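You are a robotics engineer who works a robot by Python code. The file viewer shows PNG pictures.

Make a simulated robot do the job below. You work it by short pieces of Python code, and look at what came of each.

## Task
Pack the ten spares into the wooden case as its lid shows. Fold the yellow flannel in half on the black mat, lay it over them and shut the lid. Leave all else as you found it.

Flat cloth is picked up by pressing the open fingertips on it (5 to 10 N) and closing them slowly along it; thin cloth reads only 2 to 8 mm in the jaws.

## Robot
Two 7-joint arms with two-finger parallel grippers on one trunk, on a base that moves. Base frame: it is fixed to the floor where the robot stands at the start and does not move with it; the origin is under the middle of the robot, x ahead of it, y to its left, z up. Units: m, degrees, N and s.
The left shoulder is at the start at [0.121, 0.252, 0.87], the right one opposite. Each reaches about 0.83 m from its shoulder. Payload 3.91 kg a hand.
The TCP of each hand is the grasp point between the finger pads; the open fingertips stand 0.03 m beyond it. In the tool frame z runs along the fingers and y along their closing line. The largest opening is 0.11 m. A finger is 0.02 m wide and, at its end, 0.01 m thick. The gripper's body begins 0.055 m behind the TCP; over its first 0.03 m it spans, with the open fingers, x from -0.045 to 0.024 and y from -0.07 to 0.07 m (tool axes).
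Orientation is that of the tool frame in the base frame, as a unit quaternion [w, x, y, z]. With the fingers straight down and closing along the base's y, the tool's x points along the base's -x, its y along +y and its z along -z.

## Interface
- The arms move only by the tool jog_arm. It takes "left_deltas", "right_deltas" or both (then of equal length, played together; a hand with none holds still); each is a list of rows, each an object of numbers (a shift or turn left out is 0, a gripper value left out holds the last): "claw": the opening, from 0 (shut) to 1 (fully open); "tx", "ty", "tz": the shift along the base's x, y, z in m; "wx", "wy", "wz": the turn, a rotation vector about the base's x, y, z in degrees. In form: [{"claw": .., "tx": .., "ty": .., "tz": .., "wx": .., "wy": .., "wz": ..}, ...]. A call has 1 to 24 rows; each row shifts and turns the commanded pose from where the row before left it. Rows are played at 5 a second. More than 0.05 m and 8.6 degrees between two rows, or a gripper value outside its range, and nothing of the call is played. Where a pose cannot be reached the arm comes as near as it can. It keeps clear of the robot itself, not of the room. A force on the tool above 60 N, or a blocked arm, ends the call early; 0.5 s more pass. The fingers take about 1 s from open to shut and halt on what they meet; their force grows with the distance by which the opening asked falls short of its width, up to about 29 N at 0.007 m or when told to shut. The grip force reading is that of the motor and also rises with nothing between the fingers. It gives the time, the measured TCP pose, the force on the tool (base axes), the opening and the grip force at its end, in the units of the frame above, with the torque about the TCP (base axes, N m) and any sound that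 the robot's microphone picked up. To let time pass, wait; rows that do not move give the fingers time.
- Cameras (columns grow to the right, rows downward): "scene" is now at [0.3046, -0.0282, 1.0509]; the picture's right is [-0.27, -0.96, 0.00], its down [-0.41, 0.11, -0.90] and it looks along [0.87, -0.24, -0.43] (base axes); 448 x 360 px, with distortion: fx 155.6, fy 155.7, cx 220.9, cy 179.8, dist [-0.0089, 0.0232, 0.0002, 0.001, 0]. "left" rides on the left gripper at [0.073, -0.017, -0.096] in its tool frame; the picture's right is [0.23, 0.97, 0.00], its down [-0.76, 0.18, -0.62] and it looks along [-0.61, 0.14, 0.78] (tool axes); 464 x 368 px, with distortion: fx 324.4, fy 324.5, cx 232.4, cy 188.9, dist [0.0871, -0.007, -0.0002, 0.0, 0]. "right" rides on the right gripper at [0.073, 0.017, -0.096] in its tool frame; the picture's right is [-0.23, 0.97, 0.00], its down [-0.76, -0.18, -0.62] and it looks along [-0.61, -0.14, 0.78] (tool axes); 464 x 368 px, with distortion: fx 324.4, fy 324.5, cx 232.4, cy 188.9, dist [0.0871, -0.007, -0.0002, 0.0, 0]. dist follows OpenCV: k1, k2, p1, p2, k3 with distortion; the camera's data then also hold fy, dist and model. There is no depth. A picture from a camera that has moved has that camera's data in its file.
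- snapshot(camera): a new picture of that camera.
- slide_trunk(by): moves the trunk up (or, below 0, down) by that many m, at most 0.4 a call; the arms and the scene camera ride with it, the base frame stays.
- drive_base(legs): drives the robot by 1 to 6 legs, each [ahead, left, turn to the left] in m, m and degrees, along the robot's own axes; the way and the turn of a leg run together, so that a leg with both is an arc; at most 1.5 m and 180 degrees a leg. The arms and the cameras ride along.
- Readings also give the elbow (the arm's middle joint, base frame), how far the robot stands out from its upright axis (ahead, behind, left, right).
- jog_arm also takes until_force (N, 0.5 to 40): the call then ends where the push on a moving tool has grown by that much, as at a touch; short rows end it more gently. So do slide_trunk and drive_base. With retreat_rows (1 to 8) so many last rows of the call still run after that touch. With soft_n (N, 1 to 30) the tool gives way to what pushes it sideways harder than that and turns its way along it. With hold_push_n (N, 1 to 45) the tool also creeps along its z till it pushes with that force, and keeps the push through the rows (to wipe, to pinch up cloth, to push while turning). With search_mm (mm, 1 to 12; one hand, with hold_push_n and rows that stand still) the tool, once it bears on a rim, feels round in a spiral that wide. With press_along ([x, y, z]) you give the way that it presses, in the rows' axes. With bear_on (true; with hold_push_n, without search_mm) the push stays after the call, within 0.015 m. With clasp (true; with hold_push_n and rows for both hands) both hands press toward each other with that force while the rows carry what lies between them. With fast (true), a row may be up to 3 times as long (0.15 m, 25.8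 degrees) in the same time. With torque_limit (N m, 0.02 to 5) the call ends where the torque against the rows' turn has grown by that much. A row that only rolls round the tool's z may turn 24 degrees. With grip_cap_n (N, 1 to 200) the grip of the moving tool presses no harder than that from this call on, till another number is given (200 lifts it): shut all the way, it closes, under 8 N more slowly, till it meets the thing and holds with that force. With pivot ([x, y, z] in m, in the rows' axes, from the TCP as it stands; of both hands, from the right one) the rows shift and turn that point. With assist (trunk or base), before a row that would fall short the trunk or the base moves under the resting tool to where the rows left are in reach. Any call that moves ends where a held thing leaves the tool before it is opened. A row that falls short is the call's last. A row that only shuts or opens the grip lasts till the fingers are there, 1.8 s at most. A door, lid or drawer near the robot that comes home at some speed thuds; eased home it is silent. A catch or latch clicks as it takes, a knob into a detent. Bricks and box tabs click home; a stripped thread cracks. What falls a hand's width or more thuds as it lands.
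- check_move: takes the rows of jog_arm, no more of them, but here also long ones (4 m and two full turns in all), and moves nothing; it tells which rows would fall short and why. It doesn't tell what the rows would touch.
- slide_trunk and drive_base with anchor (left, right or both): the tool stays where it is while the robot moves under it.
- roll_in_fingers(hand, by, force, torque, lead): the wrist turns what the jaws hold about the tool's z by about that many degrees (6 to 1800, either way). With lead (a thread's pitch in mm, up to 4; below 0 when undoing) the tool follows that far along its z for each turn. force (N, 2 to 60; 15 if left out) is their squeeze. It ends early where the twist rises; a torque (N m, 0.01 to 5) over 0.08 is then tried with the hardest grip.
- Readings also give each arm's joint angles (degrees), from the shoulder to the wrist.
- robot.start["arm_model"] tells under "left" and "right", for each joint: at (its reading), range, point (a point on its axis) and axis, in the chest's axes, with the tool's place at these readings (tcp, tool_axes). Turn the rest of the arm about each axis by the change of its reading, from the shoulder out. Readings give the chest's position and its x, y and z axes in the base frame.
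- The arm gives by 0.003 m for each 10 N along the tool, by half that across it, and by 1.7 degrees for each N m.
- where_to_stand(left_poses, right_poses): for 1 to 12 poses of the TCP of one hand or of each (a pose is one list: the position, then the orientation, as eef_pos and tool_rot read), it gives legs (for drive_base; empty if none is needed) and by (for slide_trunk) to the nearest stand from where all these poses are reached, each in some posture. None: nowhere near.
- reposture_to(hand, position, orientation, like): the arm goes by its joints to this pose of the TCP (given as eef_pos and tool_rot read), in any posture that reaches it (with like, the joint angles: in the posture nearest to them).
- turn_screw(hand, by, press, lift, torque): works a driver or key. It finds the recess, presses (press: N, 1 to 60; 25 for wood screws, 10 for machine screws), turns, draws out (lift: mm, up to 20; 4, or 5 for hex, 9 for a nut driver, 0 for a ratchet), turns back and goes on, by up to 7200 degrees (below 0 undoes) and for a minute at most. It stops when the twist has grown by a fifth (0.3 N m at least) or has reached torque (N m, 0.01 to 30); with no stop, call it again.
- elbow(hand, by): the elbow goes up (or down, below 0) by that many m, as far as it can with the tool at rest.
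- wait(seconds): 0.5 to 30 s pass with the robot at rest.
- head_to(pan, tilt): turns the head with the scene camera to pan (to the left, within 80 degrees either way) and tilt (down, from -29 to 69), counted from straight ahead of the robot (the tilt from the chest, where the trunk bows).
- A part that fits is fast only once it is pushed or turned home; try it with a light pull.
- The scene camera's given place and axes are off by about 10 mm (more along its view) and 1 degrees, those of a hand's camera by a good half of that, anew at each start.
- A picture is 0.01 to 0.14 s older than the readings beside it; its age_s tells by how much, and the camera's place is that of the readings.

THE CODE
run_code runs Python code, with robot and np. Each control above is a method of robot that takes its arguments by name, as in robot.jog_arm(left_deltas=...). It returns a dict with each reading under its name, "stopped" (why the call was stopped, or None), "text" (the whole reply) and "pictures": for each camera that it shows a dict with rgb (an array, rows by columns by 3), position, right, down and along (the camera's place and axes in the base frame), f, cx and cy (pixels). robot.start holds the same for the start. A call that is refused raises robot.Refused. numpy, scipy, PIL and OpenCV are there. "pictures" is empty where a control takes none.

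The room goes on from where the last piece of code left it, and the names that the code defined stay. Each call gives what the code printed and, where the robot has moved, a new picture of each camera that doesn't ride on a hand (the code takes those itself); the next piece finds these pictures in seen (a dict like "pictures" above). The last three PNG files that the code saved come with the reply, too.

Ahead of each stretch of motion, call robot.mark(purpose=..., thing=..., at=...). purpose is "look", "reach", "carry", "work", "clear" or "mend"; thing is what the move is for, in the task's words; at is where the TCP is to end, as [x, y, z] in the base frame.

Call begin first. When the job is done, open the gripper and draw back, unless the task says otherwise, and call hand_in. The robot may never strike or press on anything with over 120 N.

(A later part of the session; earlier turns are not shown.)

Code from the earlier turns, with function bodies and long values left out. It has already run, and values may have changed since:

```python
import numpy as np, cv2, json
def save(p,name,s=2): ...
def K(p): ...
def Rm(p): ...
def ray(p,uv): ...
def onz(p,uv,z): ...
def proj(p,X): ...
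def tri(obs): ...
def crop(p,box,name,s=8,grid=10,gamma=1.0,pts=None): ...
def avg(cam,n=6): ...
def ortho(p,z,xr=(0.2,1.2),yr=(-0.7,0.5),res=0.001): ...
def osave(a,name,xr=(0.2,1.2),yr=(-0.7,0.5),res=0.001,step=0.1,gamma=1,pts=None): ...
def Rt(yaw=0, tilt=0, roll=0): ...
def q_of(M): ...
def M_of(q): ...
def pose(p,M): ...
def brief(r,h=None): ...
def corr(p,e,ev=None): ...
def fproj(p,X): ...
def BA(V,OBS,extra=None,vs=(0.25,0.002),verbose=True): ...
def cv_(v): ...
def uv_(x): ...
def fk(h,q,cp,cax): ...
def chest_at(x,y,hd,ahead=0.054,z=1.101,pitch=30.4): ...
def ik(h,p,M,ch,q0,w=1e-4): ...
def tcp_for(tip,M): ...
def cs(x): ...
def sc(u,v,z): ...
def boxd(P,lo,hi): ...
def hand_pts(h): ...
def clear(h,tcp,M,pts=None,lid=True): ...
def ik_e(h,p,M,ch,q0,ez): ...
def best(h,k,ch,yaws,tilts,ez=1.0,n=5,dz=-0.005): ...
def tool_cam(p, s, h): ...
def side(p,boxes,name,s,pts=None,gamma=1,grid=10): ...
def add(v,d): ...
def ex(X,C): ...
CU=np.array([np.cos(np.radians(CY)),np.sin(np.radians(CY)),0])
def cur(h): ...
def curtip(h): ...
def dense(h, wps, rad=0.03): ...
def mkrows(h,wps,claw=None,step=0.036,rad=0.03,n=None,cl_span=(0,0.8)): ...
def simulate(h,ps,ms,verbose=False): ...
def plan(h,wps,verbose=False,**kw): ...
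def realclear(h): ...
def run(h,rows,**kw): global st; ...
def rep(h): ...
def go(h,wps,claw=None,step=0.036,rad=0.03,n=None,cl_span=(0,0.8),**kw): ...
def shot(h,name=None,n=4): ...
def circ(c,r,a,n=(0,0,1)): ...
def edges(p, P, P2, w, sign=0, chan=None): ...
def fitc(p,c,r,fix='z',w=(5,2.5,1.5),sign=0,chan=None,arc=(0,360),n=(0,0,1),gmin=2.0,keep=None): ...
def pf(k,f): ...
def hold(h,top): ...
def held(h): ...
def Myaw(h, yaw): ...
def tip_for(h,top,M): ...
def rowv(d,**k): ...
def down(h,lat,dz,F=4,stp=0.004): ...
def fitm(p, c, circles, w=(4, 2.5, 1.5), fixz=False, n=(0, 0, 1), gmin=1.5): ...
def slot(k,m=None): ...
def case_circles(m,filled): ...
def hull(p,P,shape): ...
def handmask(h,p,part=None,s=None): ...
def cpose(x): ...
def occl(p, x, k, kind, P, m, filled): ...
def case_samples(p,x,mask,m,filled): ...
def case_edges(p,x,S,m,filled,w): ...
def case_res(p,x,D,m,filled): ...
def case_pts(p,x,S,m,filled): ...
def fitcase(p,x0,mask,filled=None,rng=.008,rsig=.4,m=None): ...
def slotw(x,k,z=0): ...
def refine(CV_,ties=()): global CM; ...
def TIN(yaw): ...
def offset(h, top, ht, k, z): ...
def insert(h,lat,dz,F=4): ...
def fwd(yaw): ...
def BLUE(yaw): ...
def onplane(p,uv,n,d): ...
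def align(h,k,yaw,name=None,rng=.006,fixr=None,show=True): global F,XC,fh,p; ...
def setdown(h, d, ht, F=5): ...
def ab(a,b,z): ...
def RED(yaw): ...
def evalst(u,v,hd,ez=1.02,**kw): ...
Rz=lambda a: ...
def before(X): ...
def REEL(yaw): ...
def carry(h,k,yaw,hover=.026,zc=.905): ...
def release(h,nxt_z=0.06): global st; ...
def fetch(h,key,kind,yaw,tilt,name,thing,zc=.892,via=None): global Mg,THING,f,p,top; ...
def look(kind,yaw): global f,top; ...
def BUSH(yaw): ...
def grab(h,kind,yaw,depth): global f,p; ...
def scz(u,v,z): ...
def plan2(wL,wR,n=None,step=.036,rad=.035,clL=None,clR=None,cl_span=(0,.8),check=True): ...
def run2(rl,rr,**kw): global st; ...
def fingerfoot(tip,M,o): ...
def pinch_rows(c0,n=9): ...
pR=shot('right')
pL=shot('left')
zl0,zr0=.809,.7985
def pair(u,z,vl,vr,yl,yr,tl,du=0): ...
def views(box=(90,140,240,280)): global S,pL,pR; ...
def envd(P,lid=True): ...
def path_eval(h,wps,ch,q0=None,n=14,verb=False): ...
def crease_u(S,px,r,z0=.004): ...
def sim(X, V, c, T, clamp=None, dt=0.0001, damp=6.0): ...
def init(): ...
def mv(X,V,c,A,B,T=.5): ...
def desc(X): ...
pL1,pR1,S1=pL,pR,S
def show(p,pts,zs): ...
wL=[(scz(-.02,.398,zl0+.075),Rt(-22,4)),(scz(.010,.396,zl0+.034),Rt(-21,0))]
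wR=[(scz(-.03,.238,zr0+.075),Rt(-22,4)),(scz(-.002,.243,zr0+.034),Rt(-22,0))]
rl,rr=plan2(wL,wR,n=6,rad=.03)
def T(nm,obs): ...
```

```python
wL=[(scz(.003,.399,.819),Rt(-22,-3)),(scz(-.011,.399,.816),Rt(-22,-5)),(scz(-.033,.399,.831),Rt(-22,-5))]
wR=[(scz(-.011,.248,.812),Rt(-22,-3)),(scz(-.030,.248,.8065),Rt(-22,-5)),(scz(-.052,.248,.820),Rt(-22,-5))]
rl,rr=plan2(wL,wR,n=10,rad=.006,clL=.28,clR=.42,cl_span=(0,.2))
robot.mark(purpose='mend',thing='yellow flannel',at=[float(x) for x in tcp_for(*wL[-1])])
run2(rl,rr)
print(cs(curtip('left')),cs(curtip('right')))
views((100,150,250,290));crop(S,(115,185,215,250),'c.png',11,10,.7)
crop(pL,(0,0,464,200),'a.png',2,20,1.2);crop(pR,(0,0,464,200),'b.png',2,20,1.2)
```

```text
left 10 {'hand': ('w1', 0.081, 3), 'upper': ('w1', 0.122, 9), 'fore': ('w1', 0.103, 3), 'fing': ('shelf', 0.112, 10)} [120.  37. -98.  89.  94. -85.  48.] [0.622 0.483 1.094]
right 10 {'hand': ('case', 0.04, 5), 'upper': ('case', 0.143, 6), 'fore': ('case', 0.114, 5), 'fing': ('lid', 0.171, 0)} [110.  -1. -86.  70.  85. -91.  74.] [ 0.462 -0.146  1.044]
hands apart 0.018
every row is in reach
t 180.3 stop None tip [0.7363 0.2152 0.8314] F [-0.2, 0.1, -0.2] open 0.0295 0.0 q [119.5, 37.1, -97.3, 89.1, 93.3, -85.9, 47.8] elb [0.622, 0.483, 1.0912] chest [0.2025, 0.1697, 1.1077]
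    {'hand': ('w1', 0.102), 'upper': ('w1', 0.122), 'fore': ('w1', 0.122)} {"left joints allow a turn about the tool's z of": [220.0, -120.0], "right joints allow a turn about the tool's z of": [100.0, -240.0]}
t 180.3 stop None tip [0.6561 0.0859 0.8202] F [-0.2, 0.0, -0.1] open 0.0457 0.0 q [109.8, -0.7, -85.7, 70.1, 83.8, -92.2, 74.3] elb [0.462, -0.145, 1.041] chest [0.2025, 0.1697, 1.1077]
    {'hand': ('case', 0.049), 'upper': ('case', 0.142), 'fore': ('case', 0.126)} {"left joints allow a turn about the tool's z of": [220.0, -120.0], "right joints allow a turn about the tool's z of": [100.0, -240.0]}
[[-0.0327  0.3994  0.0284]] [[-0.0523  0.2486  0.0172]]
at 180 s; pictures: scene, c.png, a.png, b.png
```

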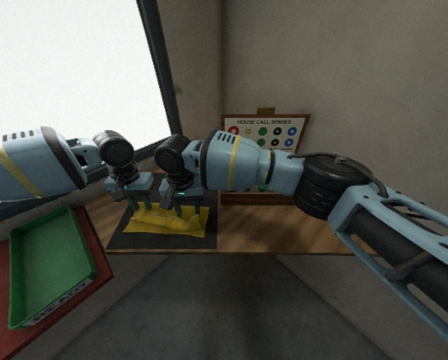

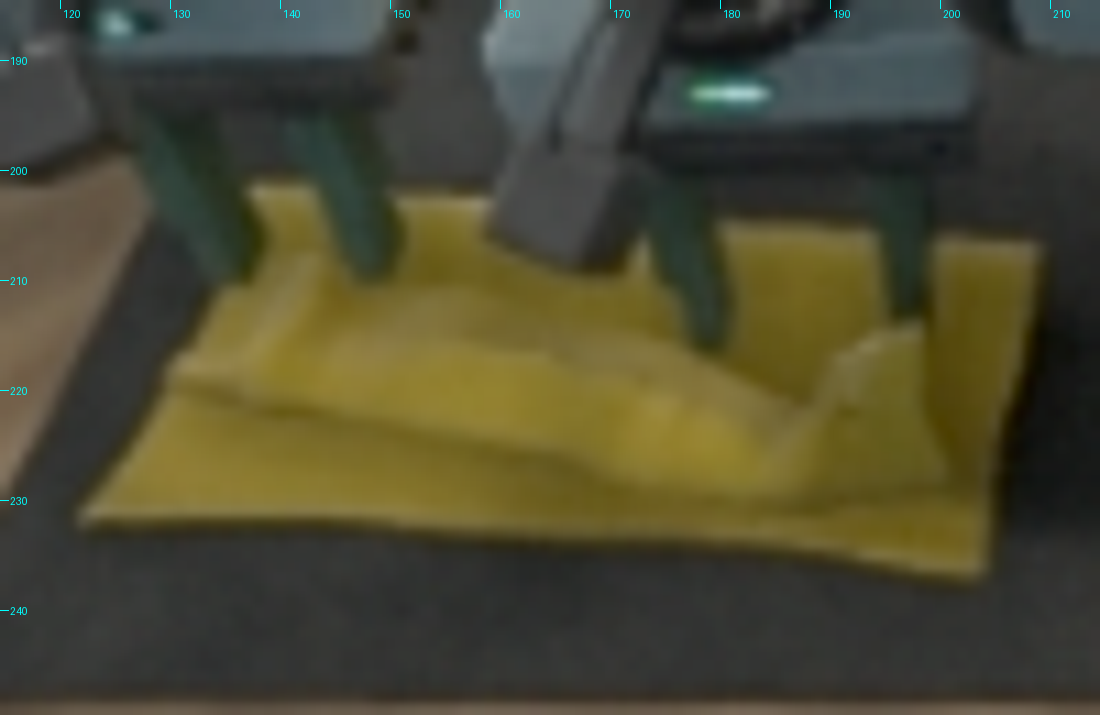

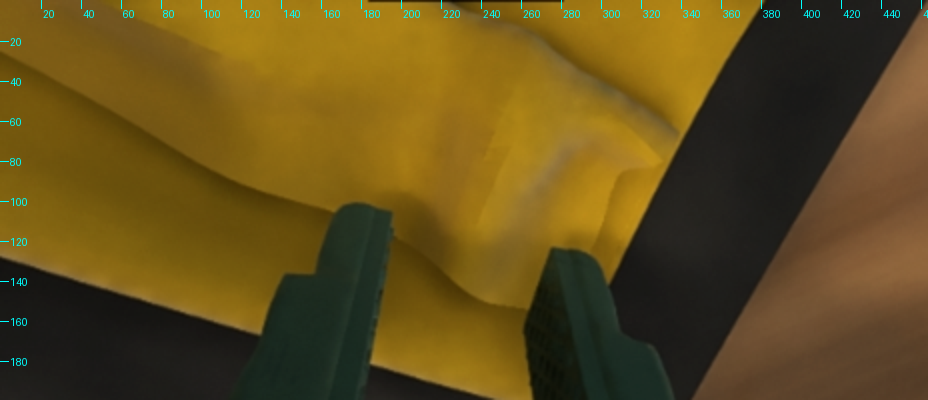

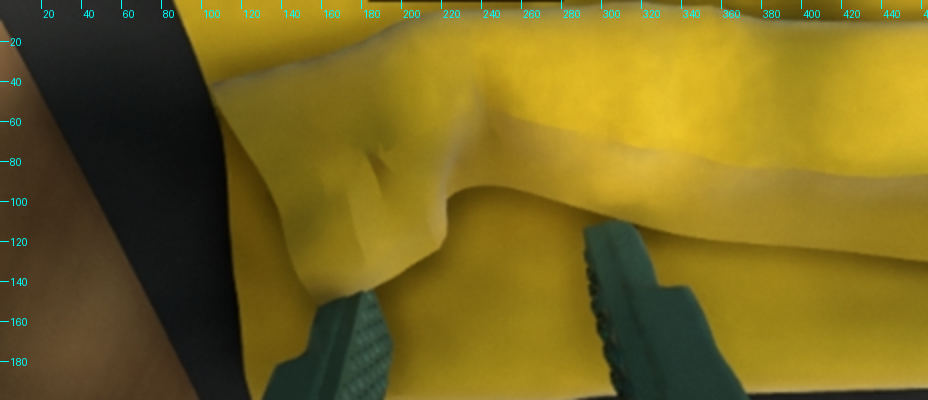

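```python
pL2,pR2,S2=pL,pR,S
print('left');show(pL,[('ridge end',(243,150)),('ridge mid',(262,105)),('ridge near',(285,68)),('side',(298,120)),('side2',(308,86)),('2ndL',(338,68)),('trough',(203,122)),('crest',(130,95)),('crease',(250,195)),('crease',(60,145))],(.815,.825,.835))
print('right');show(pR,[('corner',(160,150)),('knee',(220,120)),('trough',(235,93)),('side',(138,95)),('2ndR',(106,45)),('edge',(350,118)),('edge',(460,130)),('crease',(420,194))],(.808,.818,.828,.838))
print('scene');show(S,[('ridgeL end',(143,208)),('ridgeL near',(137.5,217)),('cornerR',(198,213.5)),('kneeR',(190,216.5)),('trough',(186,221.5)),('2ndR',(201,228)),('2nd',(182,229)),('2nd',(150,222)),('creaseL',(137,201.5)),('creaseR',(209,206.5))],(.815,.825,.835,.845))
crop(pL,(150,0,400,200),'a.png',4,20,1.3);crop(pR,(80,0,330,200),'b.png',4,20,1.2)
```

```text
left
ridge end [(-0.02, 0.409), (-0.025, 0.407), (-0.03, 0.405)]
ridge mid [(-0.043, 0.411), (-0.046, 0.409), (-0.049, 0.406)]
ridge near [(-0.059, 0.415), (-0.061, 0.412), (-0.063, 0.41)]
side [(-0.04, 0.428), (-0.044, 0.425), (-0.047, 0.421)]
side2 [(-0.055, 0.427), (-0.057, 0.423), (-0.059, 0.42)]
2ndL [(-0.065, 0.435), (-0.066, 0.431), (-0.067, 0.427)]
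trough [(-0.029, 0.388), (-0.033, 0.388), (-0.037, 0.387)]
crest [(-0.032, 0.357), (-0.036, 0.359), (-0.04, 0.361)]
crease [(0.003, 0.42), (-0.003, 0.417), (-0.01, 0.414)]
crease [(-0.002, 0.331), (-0.008, 0.334), (-0.014, 0.338)]
right
corner [(-0.05, 0.208), (-0.055, 0.212), (-0.059, 0.215), (-0.064, 0.219)]
knee [(-0.061, 0.24), (-0.064, 0.241), (-0.068, 0.243), (-0.072, 0.244)]
trough [(-0.072, 0.249), (-0.075, 0.25), (-0.078, 0.25), (-0.081, 0.251)]
side [(-0.078, 0.207), (-0.08, 0.21), (-0.083, 0.214), (-0.085, 0.218)]
2ndR [(-0.099, 0.201), (-0.1, 0.205), (-0.101, 0.209), (-0.102, 0.213)]
edge [(-0.051, 0.298), (-0.056, 0.296), (-0.06, 0.293), (-0.064, 0.29)]
edge [(-0.036, 0.346), (-0.042, 0.339), (-0.047, 0.333), (-0.053, 0.327)]
crease [(-0.003, 0.333), (-0.011, 0.328), (-0.019, 0.323), (-0.026, 0.318)]
scene
ridgeL end [(-0.023, 0.41), (-0.03, 0.404), (-0.037, 0.398), (-0.044, 0.392)]
ridgeL near [(-0.058, 0.415), (-0.064, 0.409), (-0.07, 0.403), (-0.076, 0.397)]
cornerR [(-0.044, 0.222), (-0.051, 0.22), (-0.057, 0.218), (-0.064, 0.216)]
kneeR [(-0.056, 0.246), (-0.062, 0.244), (-0.068, 0.241), (-0.074, 0.239)]
trough [(-0.074, 0.256), (-0.079, 0.254), (-0.085, 0.251), (-0.091, 0.248)]
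2ndR [(-0.095, 0.207), (-0.101, 0.205), (-0.106, 0.204), (-0.111, 0.202)]
2nd [(-0.099, 0.264), (-0.104, 0.261), (-0.109, 0.259), (-0.114, 0.256)]
2nd [(-0.076, 0.369), (-0.081, 0.364), (-0.087, 0.359), (-0.093, 0.353)]
creaseL [(0.004, 0.441), (-0.004, 0.434), (-0.011, 0.427), (-0.019, 0.421)]
creaseR [(-0.017, 0.187), (-0.024, 0.186), (-0.031, 0.185), (-0.038, 0.184)]
at 180 s; pictures: a.png, b.png
```

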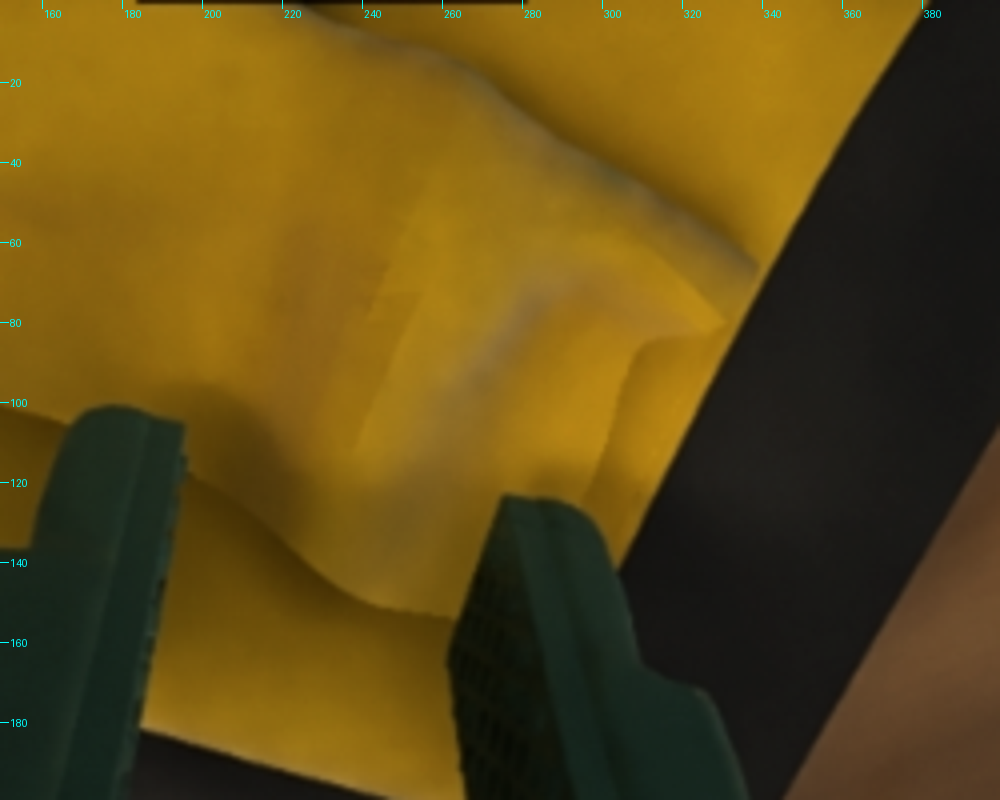

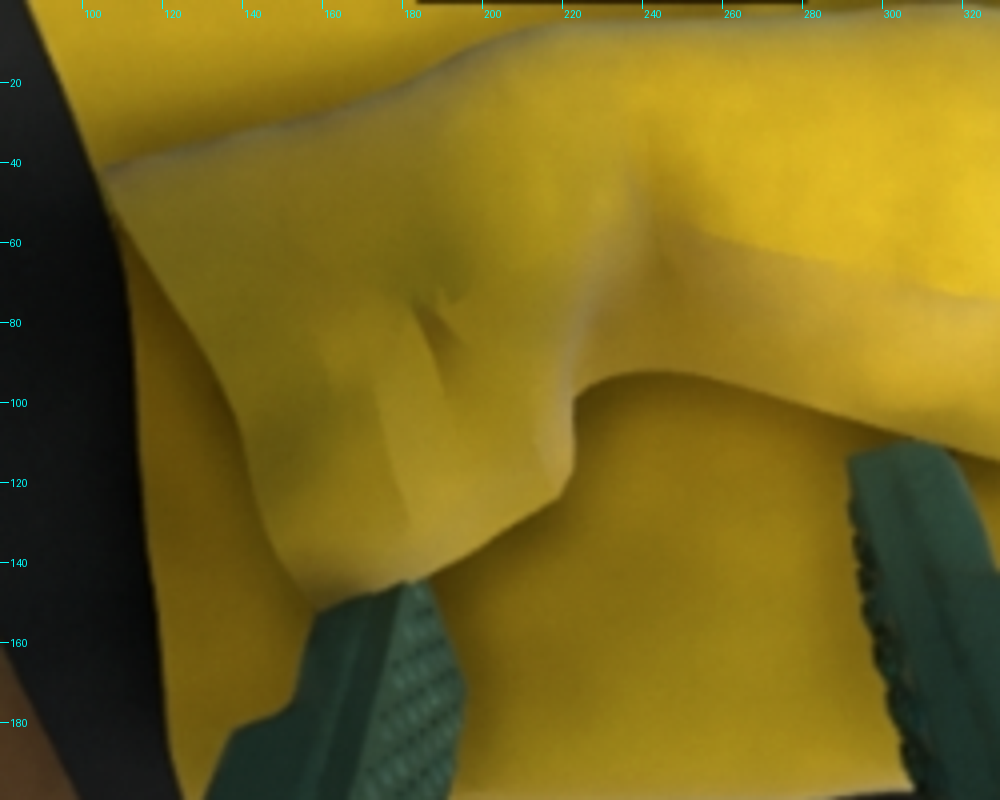

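```python
wL=[(scz(-.038,.405,.838),Rt(-24,-16)),(scz(-.046,.408,.834),Rt(-24,-25)),(scz(-.047,.408,.820),Rt(-24,-25))]
wR=[(scz(-.047,.245,.838),Rt(-23,-10)),(scz(-.066,.229,.842),Rt(-24,-22)),(scz(-.076,.229,.830),Rt(-24,-25)),(scz(-.080,.229,.815),Rt(-24,-25))]
rl,rr=plan2(wL,wR,n=10,rad=.008,clL=.42,clR=.42,cl_span=(0,.3))
```

```text
left 10 {'hand': ('tab', 0.068, 10), 'upper': ('w1', 0.122, 0), 'fore': ('w1', 0.073, 9), 'fing': ('shelf', 0.101, 10)} [ 116.   29.  -98.   69.  105. -100.   35.] [0.63  0.434 1.074]
right 10 {'hand': ('case', 0.014, 10), 'upper': ('case', 0.129, 10), 'fore': ('case', 0.095, 10), 'fing': ('shelf', 0.198, 10)} [ 106.   -1.  -81.   60.   96. -101.   68.] [ 0.459 -0.141  1.02 ]
hands apart 0.017
every row is in reach
at 180 s; pictures: scene
```

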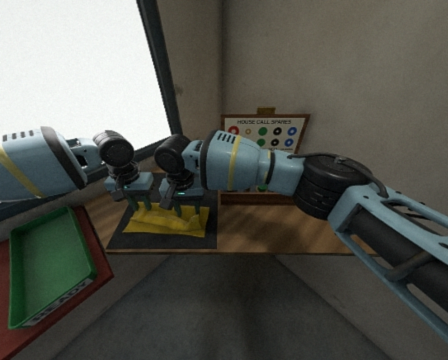

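```python
robot.mark(purpose='mend',thing='yellow flannel',at=[float(x) for x in tcp_for(*wL[-1])])
run2(rl,rr)
print(cs(curtip('left')),cs(curtip('right')))
views((100,150,250,290));crop(S,(115,185,215,250),'c.png',11,10,.7)
crop(pL,(100,0,400,220),'a.png',3,20,1.1);crop(pR,(80,0,380,220),'b.png',3,20,1.1)
```

```text
t 182.8 stop None tip [0.7261 0.2288 0.8199] F [-0.6, -0.2, 0.0] open 0.0454 0.0 q [115.7, 28.6, -97.0, 69.0, 104.2, -100.8, 34.8] elb [0.6291, 0.4353, 1.0709] chest [0.2023, 0.1697, 1.1077]
    {'hand': ('tab', 0.068), 'upper': ('w1', 0.133), 'fore': ('w1', 0.074)} {"left joints allow a turn about the tool's z of": [200.0, -140.0], "right joints allow a turn about the tool's z of": [100.0, -240.0]}
t 182.8 stop None tip [0.6223 0.0801 0.8154] F [-0.6, 0.1, 0.2] open 0.0457 0.1 q [105.2, -1.4, -80.2, 59.8, 95.3, -101.0, 68.1] elb [0.458, -0.1402, 1.0179] chest [0.2023, 0.1697, 1.1077]
    {'hand': ('case', 0.015), 'upper': ('case', 0.128), 'fore': ('case', 0.095)} {"left joints allow a turn about the tool's z of": [200.0, -140.0], "right joints allow a turn about the tool's z of": [100.0, -240.0]}
[[-0.0475  0.4077  0.0169]] [[-0.0806  0.2294  0.0124]]
at 183 s; pictures: scene, c.png, a.png, b.png
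```

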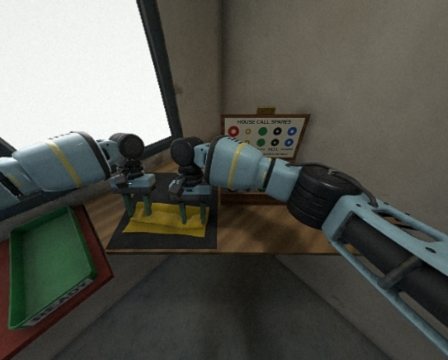

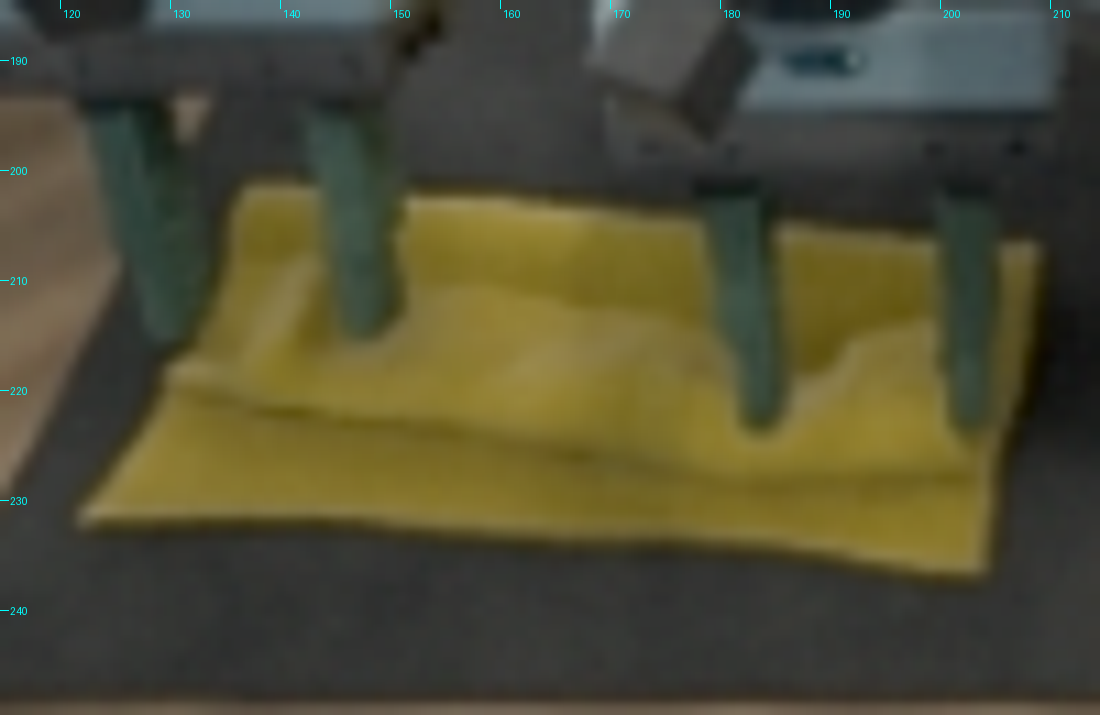

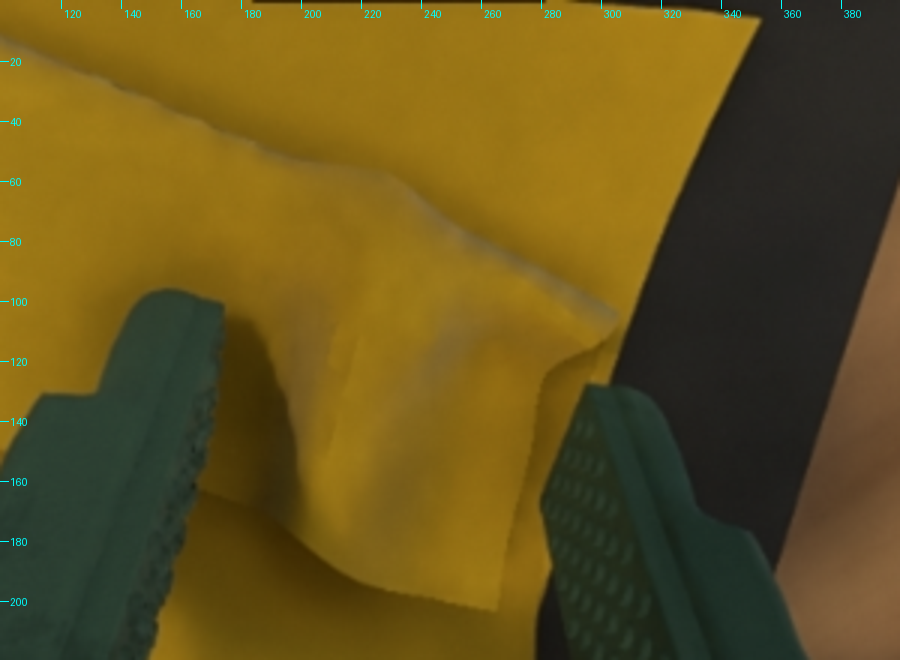

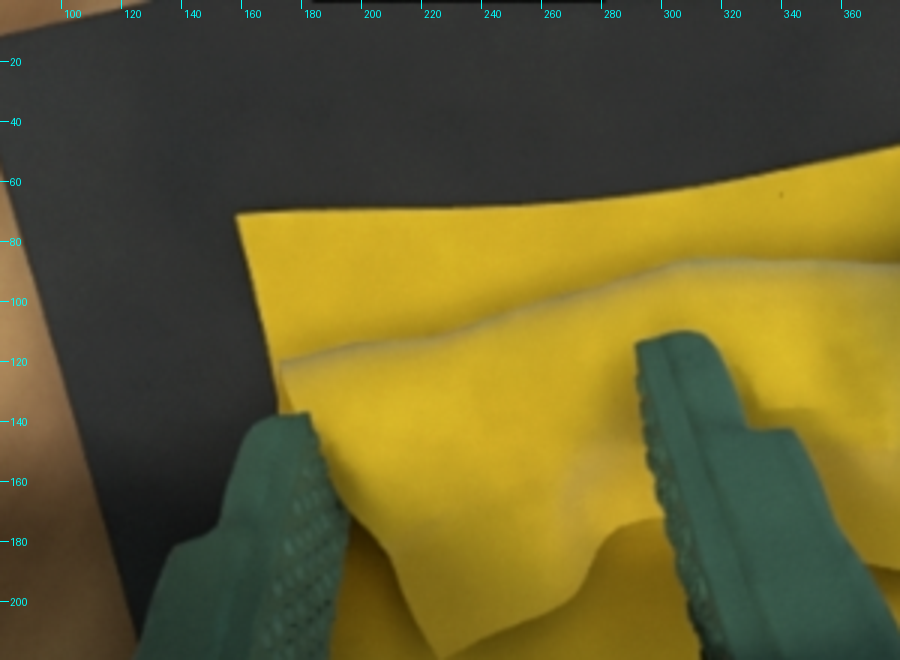

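```python
cl=np.linspace(.42,0,9)[1:]
dL=CU*.004+np.array([0,0,-.002]);dR=CU*.004+np.array([0,0,-.002])
rl=[rowv(dL*(i<2)/2,claw=float(c)) for i,c in enumerate(cl)]+[{'claw':0.}]*2
rr=[rowv(dR*(i<2)/2,claw=float(c)) for i,c in enumerate(cl)]+[{'claw':0.}]*2
robot.mark(purpose='mend',thing='yellow flannel',at=[float(x) for x in cur('left')[0]+dL])
run2(rl,rr)
views((100,150,250,290));crop(S,(115,185,215,250),'c.png',11,10,.7)
crop(pL,(100,0,400,220),'a.png',3,20,1.1);crop(pR,(80,0,380,220),'b.png',3,20,1.1)
```

```text
t 186.2 stop None tip [0.7298 0.2274 0.818 ] F [-0.1, -0.3, 0.0] open 0.0025 28.7 q [115.6, 27.8, -97.1, 67.5, 103.8, -101.0, 34.2] elb [0.63, 0.43, 1.07] chest [0.2024, 0.1696, 1.1077]
    {'hand': ('tab', 0.066), 'upper': ('w1', 0.134), 'fore': ('w1', 0.071)} {'left_mean force': [-0.08, -0.08, 0.05], 'right_mean force': [-0.27, 0.25, -0.05], "left joints allow a turn about the tool's z of": [200.0, -140.0], "right joints allow a turn about the tool's z of": [100.0, -230.0]}
t 186.2 stop None tip [0.6257 0.078  0.8135] F [-0.3, 0.3, -0.1] open 0.0 22.9 q [105.2, -1.8, -80.2, 58.4, 95.0, -101.1, 67.0] elb [0.4579, -0.1381, 1.018] chest [0.2024, 0.1696, 1.1077]
    {'hand': ('case', 0.013), 'upper': ('case', 0.128), 'fore': ('case', 0.093)} {'left_mean force': [-0.08, -0.08, 0.05], 'right_mean force': [-0.27, 0.25, -0.05], "left joints allow a turn about the tool's z of": [200.0, -140.0], "right joints allow a turn about the tool's z of": [100.0, -230.0]}
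at 186 s; pictures: scene, c.png, a.png, b.png
```

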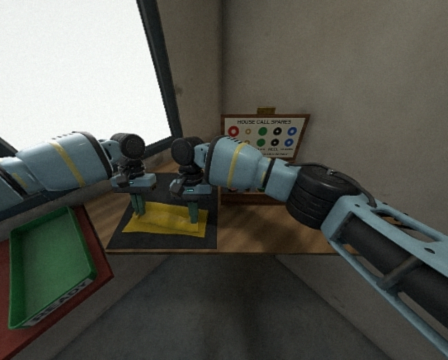

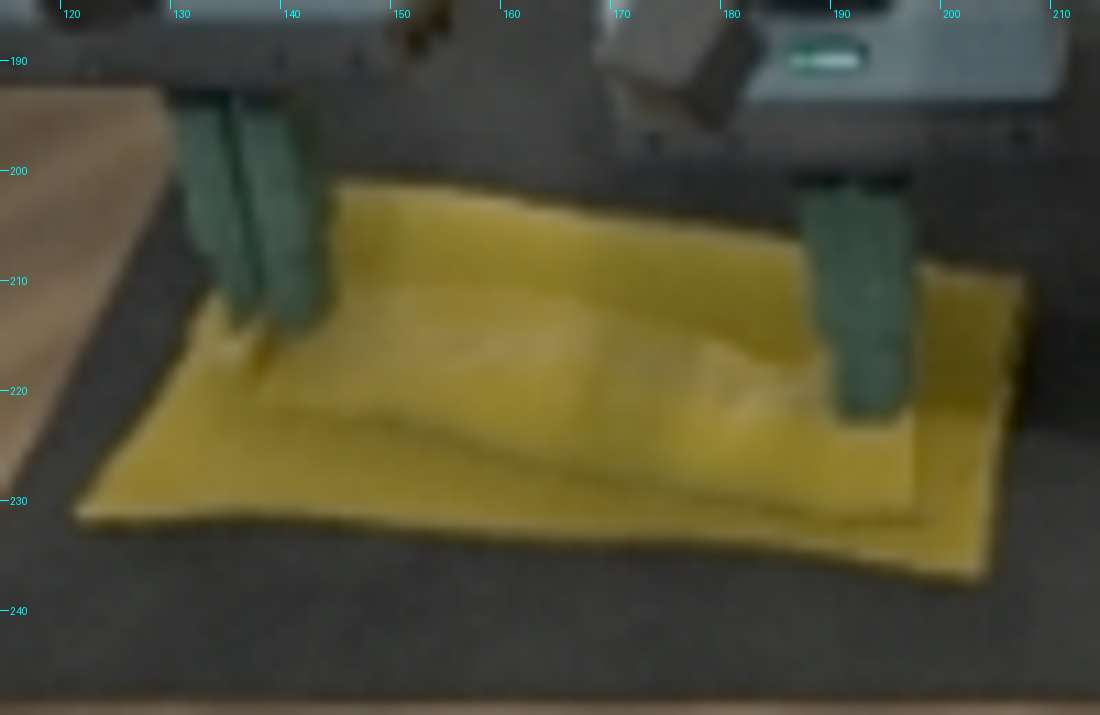

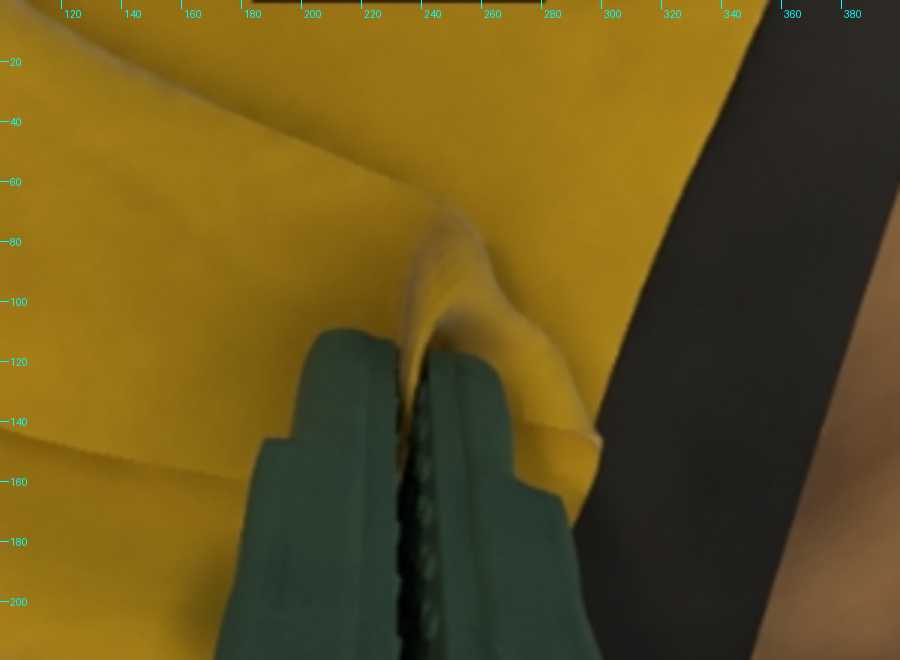

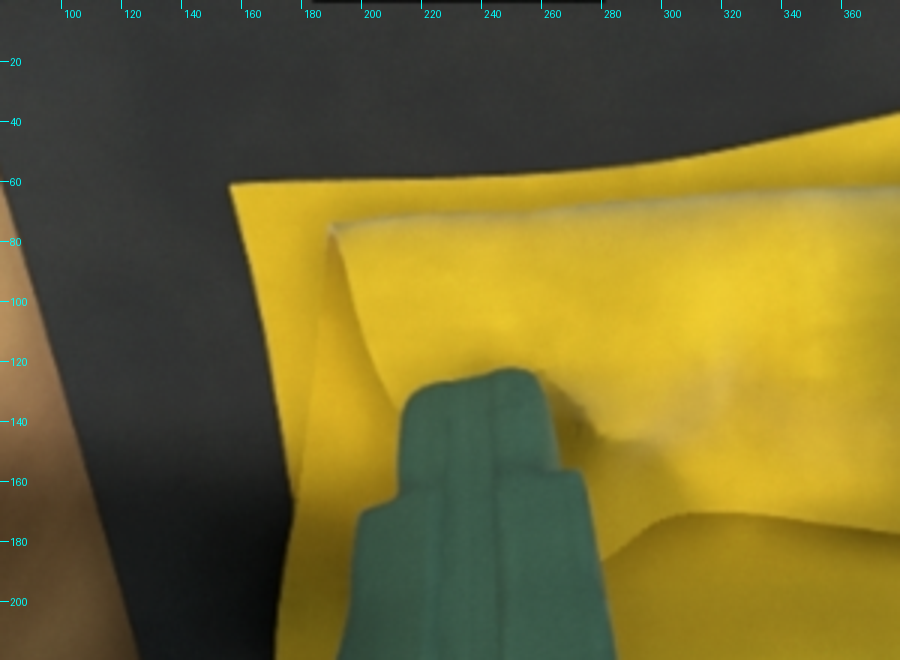

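```python
wL=[(scz(-.042,.409,.835),Rt(-24,-18)),(scz(-.035,.416,.872),Rt(-23,22))]
wR=[(scz(-.072,.229,.842),Rt(-24,-20)),(scz(-.04,.24,.862),Rt(-24,-8)),(scz(-.018,.25,.855),Rt(-24,-3))]
rl,rr=plan2(wL,wR,n=10,rad=.015,clL=0.,clR=.45,cl_span=(.2,.7))
for r in rl:r['claw']=0.
robot.mark(purpose='mend',thing='yellow flannel',at=[float(x) for x in tcp_for(*wL[-1])])
run2(rl,rr)
views((100,150,250,290));crop(S,(115,180,215,250),'c.png',11,10,.7)
crop(pL,(0,0,464,220),'a.png',2,20,1.);crop(pR,(0,0,464,220),'b.png',2,20,1.)
```

```text
left 10 {'hand': ('tab', 0.066, 0), 'upper': ('w1', 0.12, 5), 'fore': ('w1', 0.072, 0), 'fing': ('shelf', 0.113, 0)} [121.  52. -95. 115.  69. -75.  62.] [0.592 0.562 1.098]
right 10 {'hand': ('case', 0.013, 0), 'upper': ('case', 0.128, 0), 'fore': ('case', 0.093, 0), 'fing': ('lid', 0.199, 10)} [113.  -3. -83.  63.  83. -94.  71.] [ 0.467 -0.135  1.061]
hands apart 0.027
every row is in reach
t 188.7 stop None tip [0.7409 0.2309 0.8718] F [-0.2, 0.1, -0.2] open 0.0025 28.6 q [120.9, 52.1, -94.0, 115.6, 69.6, -75.2, 61.8] elb [0.592, 0.5639, 1.094] chest [0.2033, 0.1695, 1.1036]
    {'hand': ('tray', 0.113), 'upper': ('w1', 0.122), 'fore': ('w1', 0.122)} {"left joints allow a turn about the tool's z of": [240.0, -110.0], "right joints allow a turn about the tool's z of": [100.0, -240.0]}
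t 188.7 stop None tip [0.6883 0.0732 0.8547] F [-0.2, -0.1, 0.0] open 0.0497 0.0 q [112.9, -3.0, -81.5, 62.7, 82.6, -95.7, 70.5] elb [0.468, -0.1341, 1.056] chest [0.2033, 0.1695, 1.1036]
    {'hand': ('case', 0.08), 'upper': ('case', 0.153), 'fore': ('case', 0.145)} {"left joints allow a turn about the tool's z of": [240.0, -110.0], "right joints allow a turn about the tool's z of": [100.0, -240.0]}
at 189 s; pictures: scene, c.png, a.png, b.png
```

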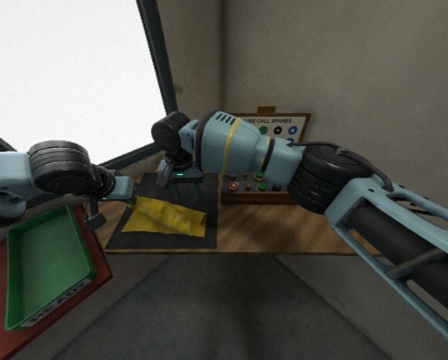

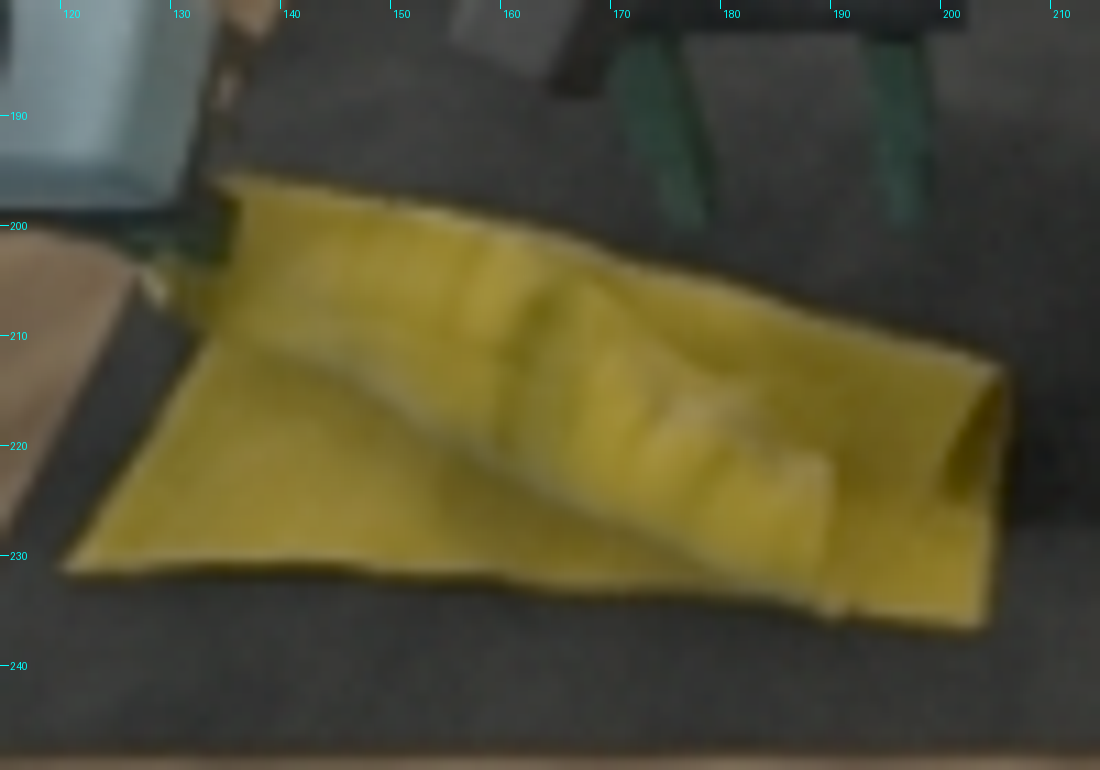

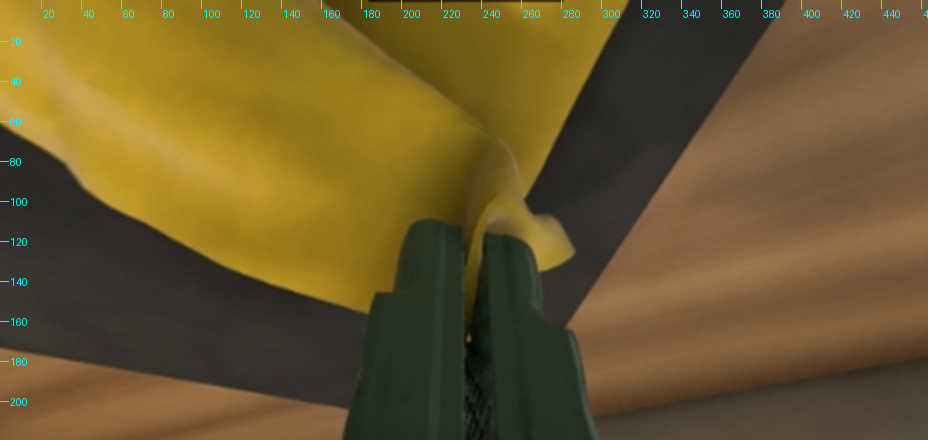

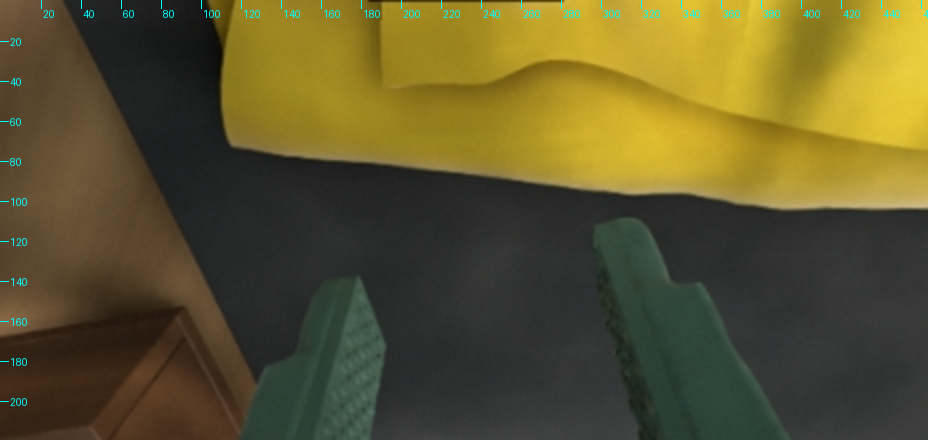

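```python
pL3,pR3,S3=pL,pR,S
print('right');show(pR,[('corner',(192,43)),('e1',(240,41)),('e2',(278,29)),('e3',(340,48)),('e4',(400,64)),('e5',(460,74)),('creaseR',(114,72)),('crease',(300,96)),('crease',(440,103))],(.805,.815,.825,.835))
print('scene');show(S,[('corner',(190,221.5)),('e',(181,215)),('e',(173,211)),('e',(168,205)),('2ndR',(189.5,235)),('2nd',(175,229)),('2nd',(160,221)),('creaseR',(206,213)),('crease',(180,205.5)),('NL',(120,231.3)),('NR',(204,236.5)),('midside',(199,226))],(.808,.815,.825,.835,.845))
print('left');show(pL,[('e',(0,62)),('e',(34,82)),('e',(110,130))],(.835,.845,.855,.865))
crop(S,(150,195,215,245),'c.png',16,10,1.0)
```

```text
right
corner [(-0.054, 0.233), (-0.055, 0.234), (-0.057, 0.236), (-0.059, 0.238)]
e1 [(-0.05, 0.257), (-0.051, 0.257), (-0.053, 0.257), (-0.055, 0.258)]
e2 [(-0.051, 0.276), (-0.053, 0.275), (-0.055, 0.274), (-0.056, 0.274)]
e3 [(-0.036, 0.305), (-0.038, 0.303), (-0.041, 0.301), (-0.044, 0.298)]
e4 [(-0.021, 0.335), (-0.024, 0.331), (-0.028, 0.327), (-0.031, 0.323)]
e5 [(-0.009, 0.364), (-0.013, 0.358), (-0.017, 0.353), (-0.021, 0.347)]
creaseR [(-0.048, 0.188), (-0.05, 0.192), (-0.052, 0.196), (-0.054, 0.2)]
crease [(-0.015, 0.284), (-0.019, 0.283), (-0.023, 0.281), (-0.027, 0.28)]
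crease [(0.005, 0.357), (0.0, 0.352), (-0.005, 0.347), (-0.01, 0.341)]
scene
corner [(-0.071, 0.244), (-0.075, 0.243), (-0.08, 0.24), (-0.086, 0.238), (-0.092, 0.236)]
e [(-0.047, 0.277), (-0.052, 0.275), (-0.058, 0.272), (-0.064, 0.269), (-0.07, 0.266)]
e [(-0.032, 0.307), (-0.037, 0.304), (-0.043, 0.301), (-0.05, 0.297), (-0.056, 0.293)]
e [(-0.008, 0.33), (-0.013, 0.327), (-0.02, 0.322), (-0.027, 0.318), (-0.034, 0.314)]
2ndR [(-0.115, 0.239), (-0.118, 0.238), (-0.123, 0.236), (-0.128, 0.233), (-0.133, 0.231)]
2nd [(-0.096, 0.286), (-0.1, 0.284), (-0.105, 0.281), (-0.11, 0.278), (-0.115, 0.274)]
2nd [(-0.069, 0.34), (-0.073, 0.337), (-0.079, 0.332), (-0.085, 0.328), (-0.091, 0.323)]
creaseR [(-0.039, 0.196), (-0.044, 0.195), (-0.05, 0.194), (-0.057, 0.193), (-0.063, 0.191)]
crease [(-0.01, 0.288), (-0.015, 0.285), (-0.022, 0.282), (-0.029, 0.279), (-0.036, 0.276)]
NL [(-0.104, 0.451), (-0.107, 0.446), (-0.112, 0.439), (-0.117, 0.432), (-0.122, 0.425)]
NR [(-0.12, 0.196), (-0.123, 0.195), (-0.127, 0.194), (-0.132, 0.193), (-0.137, 0.191)]
midside [(-0.086, 0.214), (-0.09, 0.213), (-0.095, 0.211), (-0.101, 0.21), (-0.106, 0.208)]
left
e [(-0.003, 0.311), (-0.014, 0.318), (-0.025, 0.326), (-0.037, 0.333)]
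e [(0.004, 0.323), (-0.007, 0.329), (-0.019, 0.335), (-0.031, 0.342)]
e [(0.029, 0.356), (0.015, 0.359), (0.002, 0.363), (-0.012, 0.366)]
at 189 s; pictures: c.png
```

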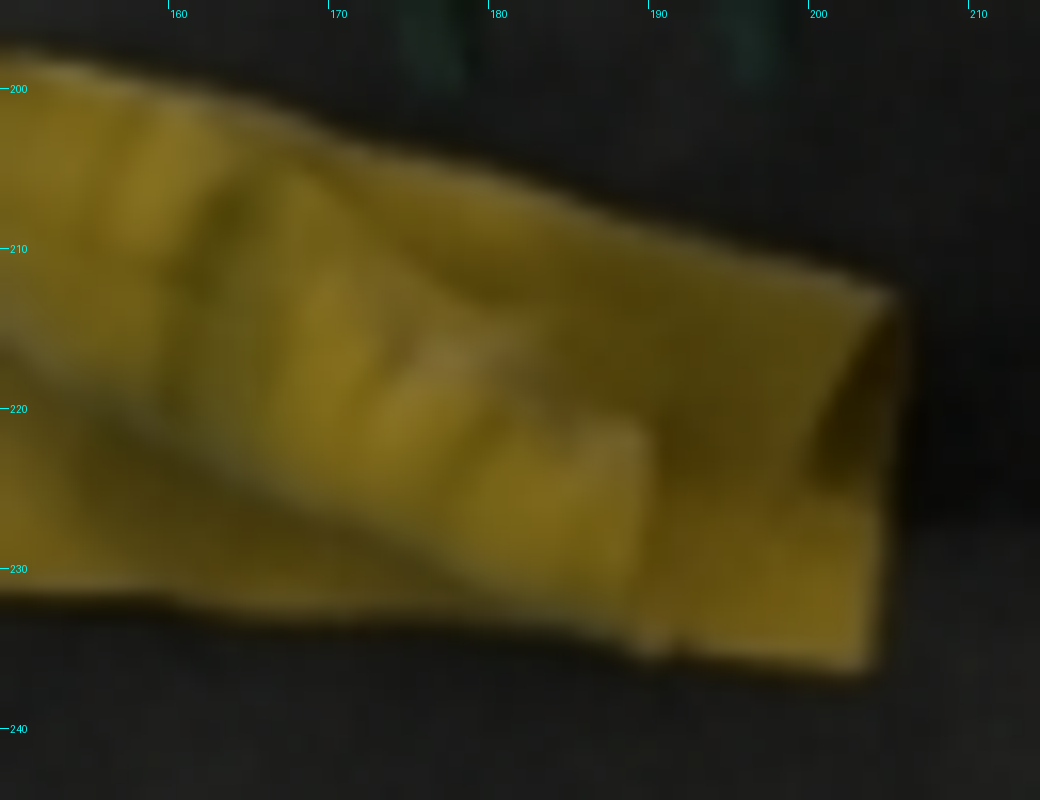

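```python
wL=[(scz(-.030,.425,.870),Rt(-24,8))]
wR=[(scz(-.066,.268,.848),Rt(-30,-6)),(scz(-.074,.272,.828),Rt(-33,-8)),(scz(-.074,.272,.8085),Rt(-33,-8))]
rl,rr=plan2(wL,wR,n=7,rad=.012,clL=0.,clR=.37,cl_span=(0,.5))
for r in rl:r['claw']=0.
robot.mark(purpose='mend',thing='yellow flannel',at=[float(x) for x in tcp_for(*wR[-1])])
run2(rl,rr)
views((100,150,250,290));crop(S,(115,180,215,250),'c.png',11,10,.7)
crop(pL,(0,0,464,220),'a.png',2,20,1.);crop(pR,(0,0,464,260),'b.png',2,20,1.)
```

```text
left 7 {'hand': ('w1', 0.098, 7), 'upper': ('w1', 0.119, 6), 'fore': ('w1', 0.119, 6), 'fing': ('shelf', 0.126, 4)} [122.  47. -93. 102.  85. -83.  50.] [0.605 0.536 1.1  ]
right 7 {'hand': ('case', 0.058, 7), 'upper': ('case', 0.13, 7), 'fore': ('case', 0.115, 7), 'fing': ('shelf', 0.172, 7)} [107.  -4. -83.  69.  82. -93.  86.] [ 0.463 -0.128  1.02 ]
hands apart 0.013
every row is in reach
t 190.8 stop None tip [0.7499 0.2378 0.8703] F [-0.6, -0.1, -0.3] open 0.0025 28.9 q [122.3, 46.7, -93.8, 102.0, 84.7, -82.3, 50.2] elb [0.605, 0.536, 1.1008] chest [0.2032, 0.1696, 1.1037]
    {'hand': ('w1', 0.098), 'upper': ('w1', 0.119), 'fore': ('w1', 0.119)} {"left joints allow a turn about the tool's z of": [220.0, -120.0], "right joints allow a turn about the tool's z of": [80.0, -250.0]}
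t 190.8 stop None tip [0.6463 0.116  0.8085] F [0.0, 0.1, 0.3] open 0.04 0.0 q [107.4, -3.6, -83.6, 68.7, 83.1, -92.4, 86.4] elb [0.463, -0.128, 1.0241] chest [0.2032, 0.1696, 1.1037]
    {'hand': ('case', 0.059), 'upper': ('case', 0.132), 'fore': ('case', 0.116)} {"left joints allow a turn about the tool's z of": [220.0, -120.0], "right joints allow a turn about the tool's z of": [80.0, -250.0]}
at 191 s; pictures: scene, c.png, a.png, b.png
```

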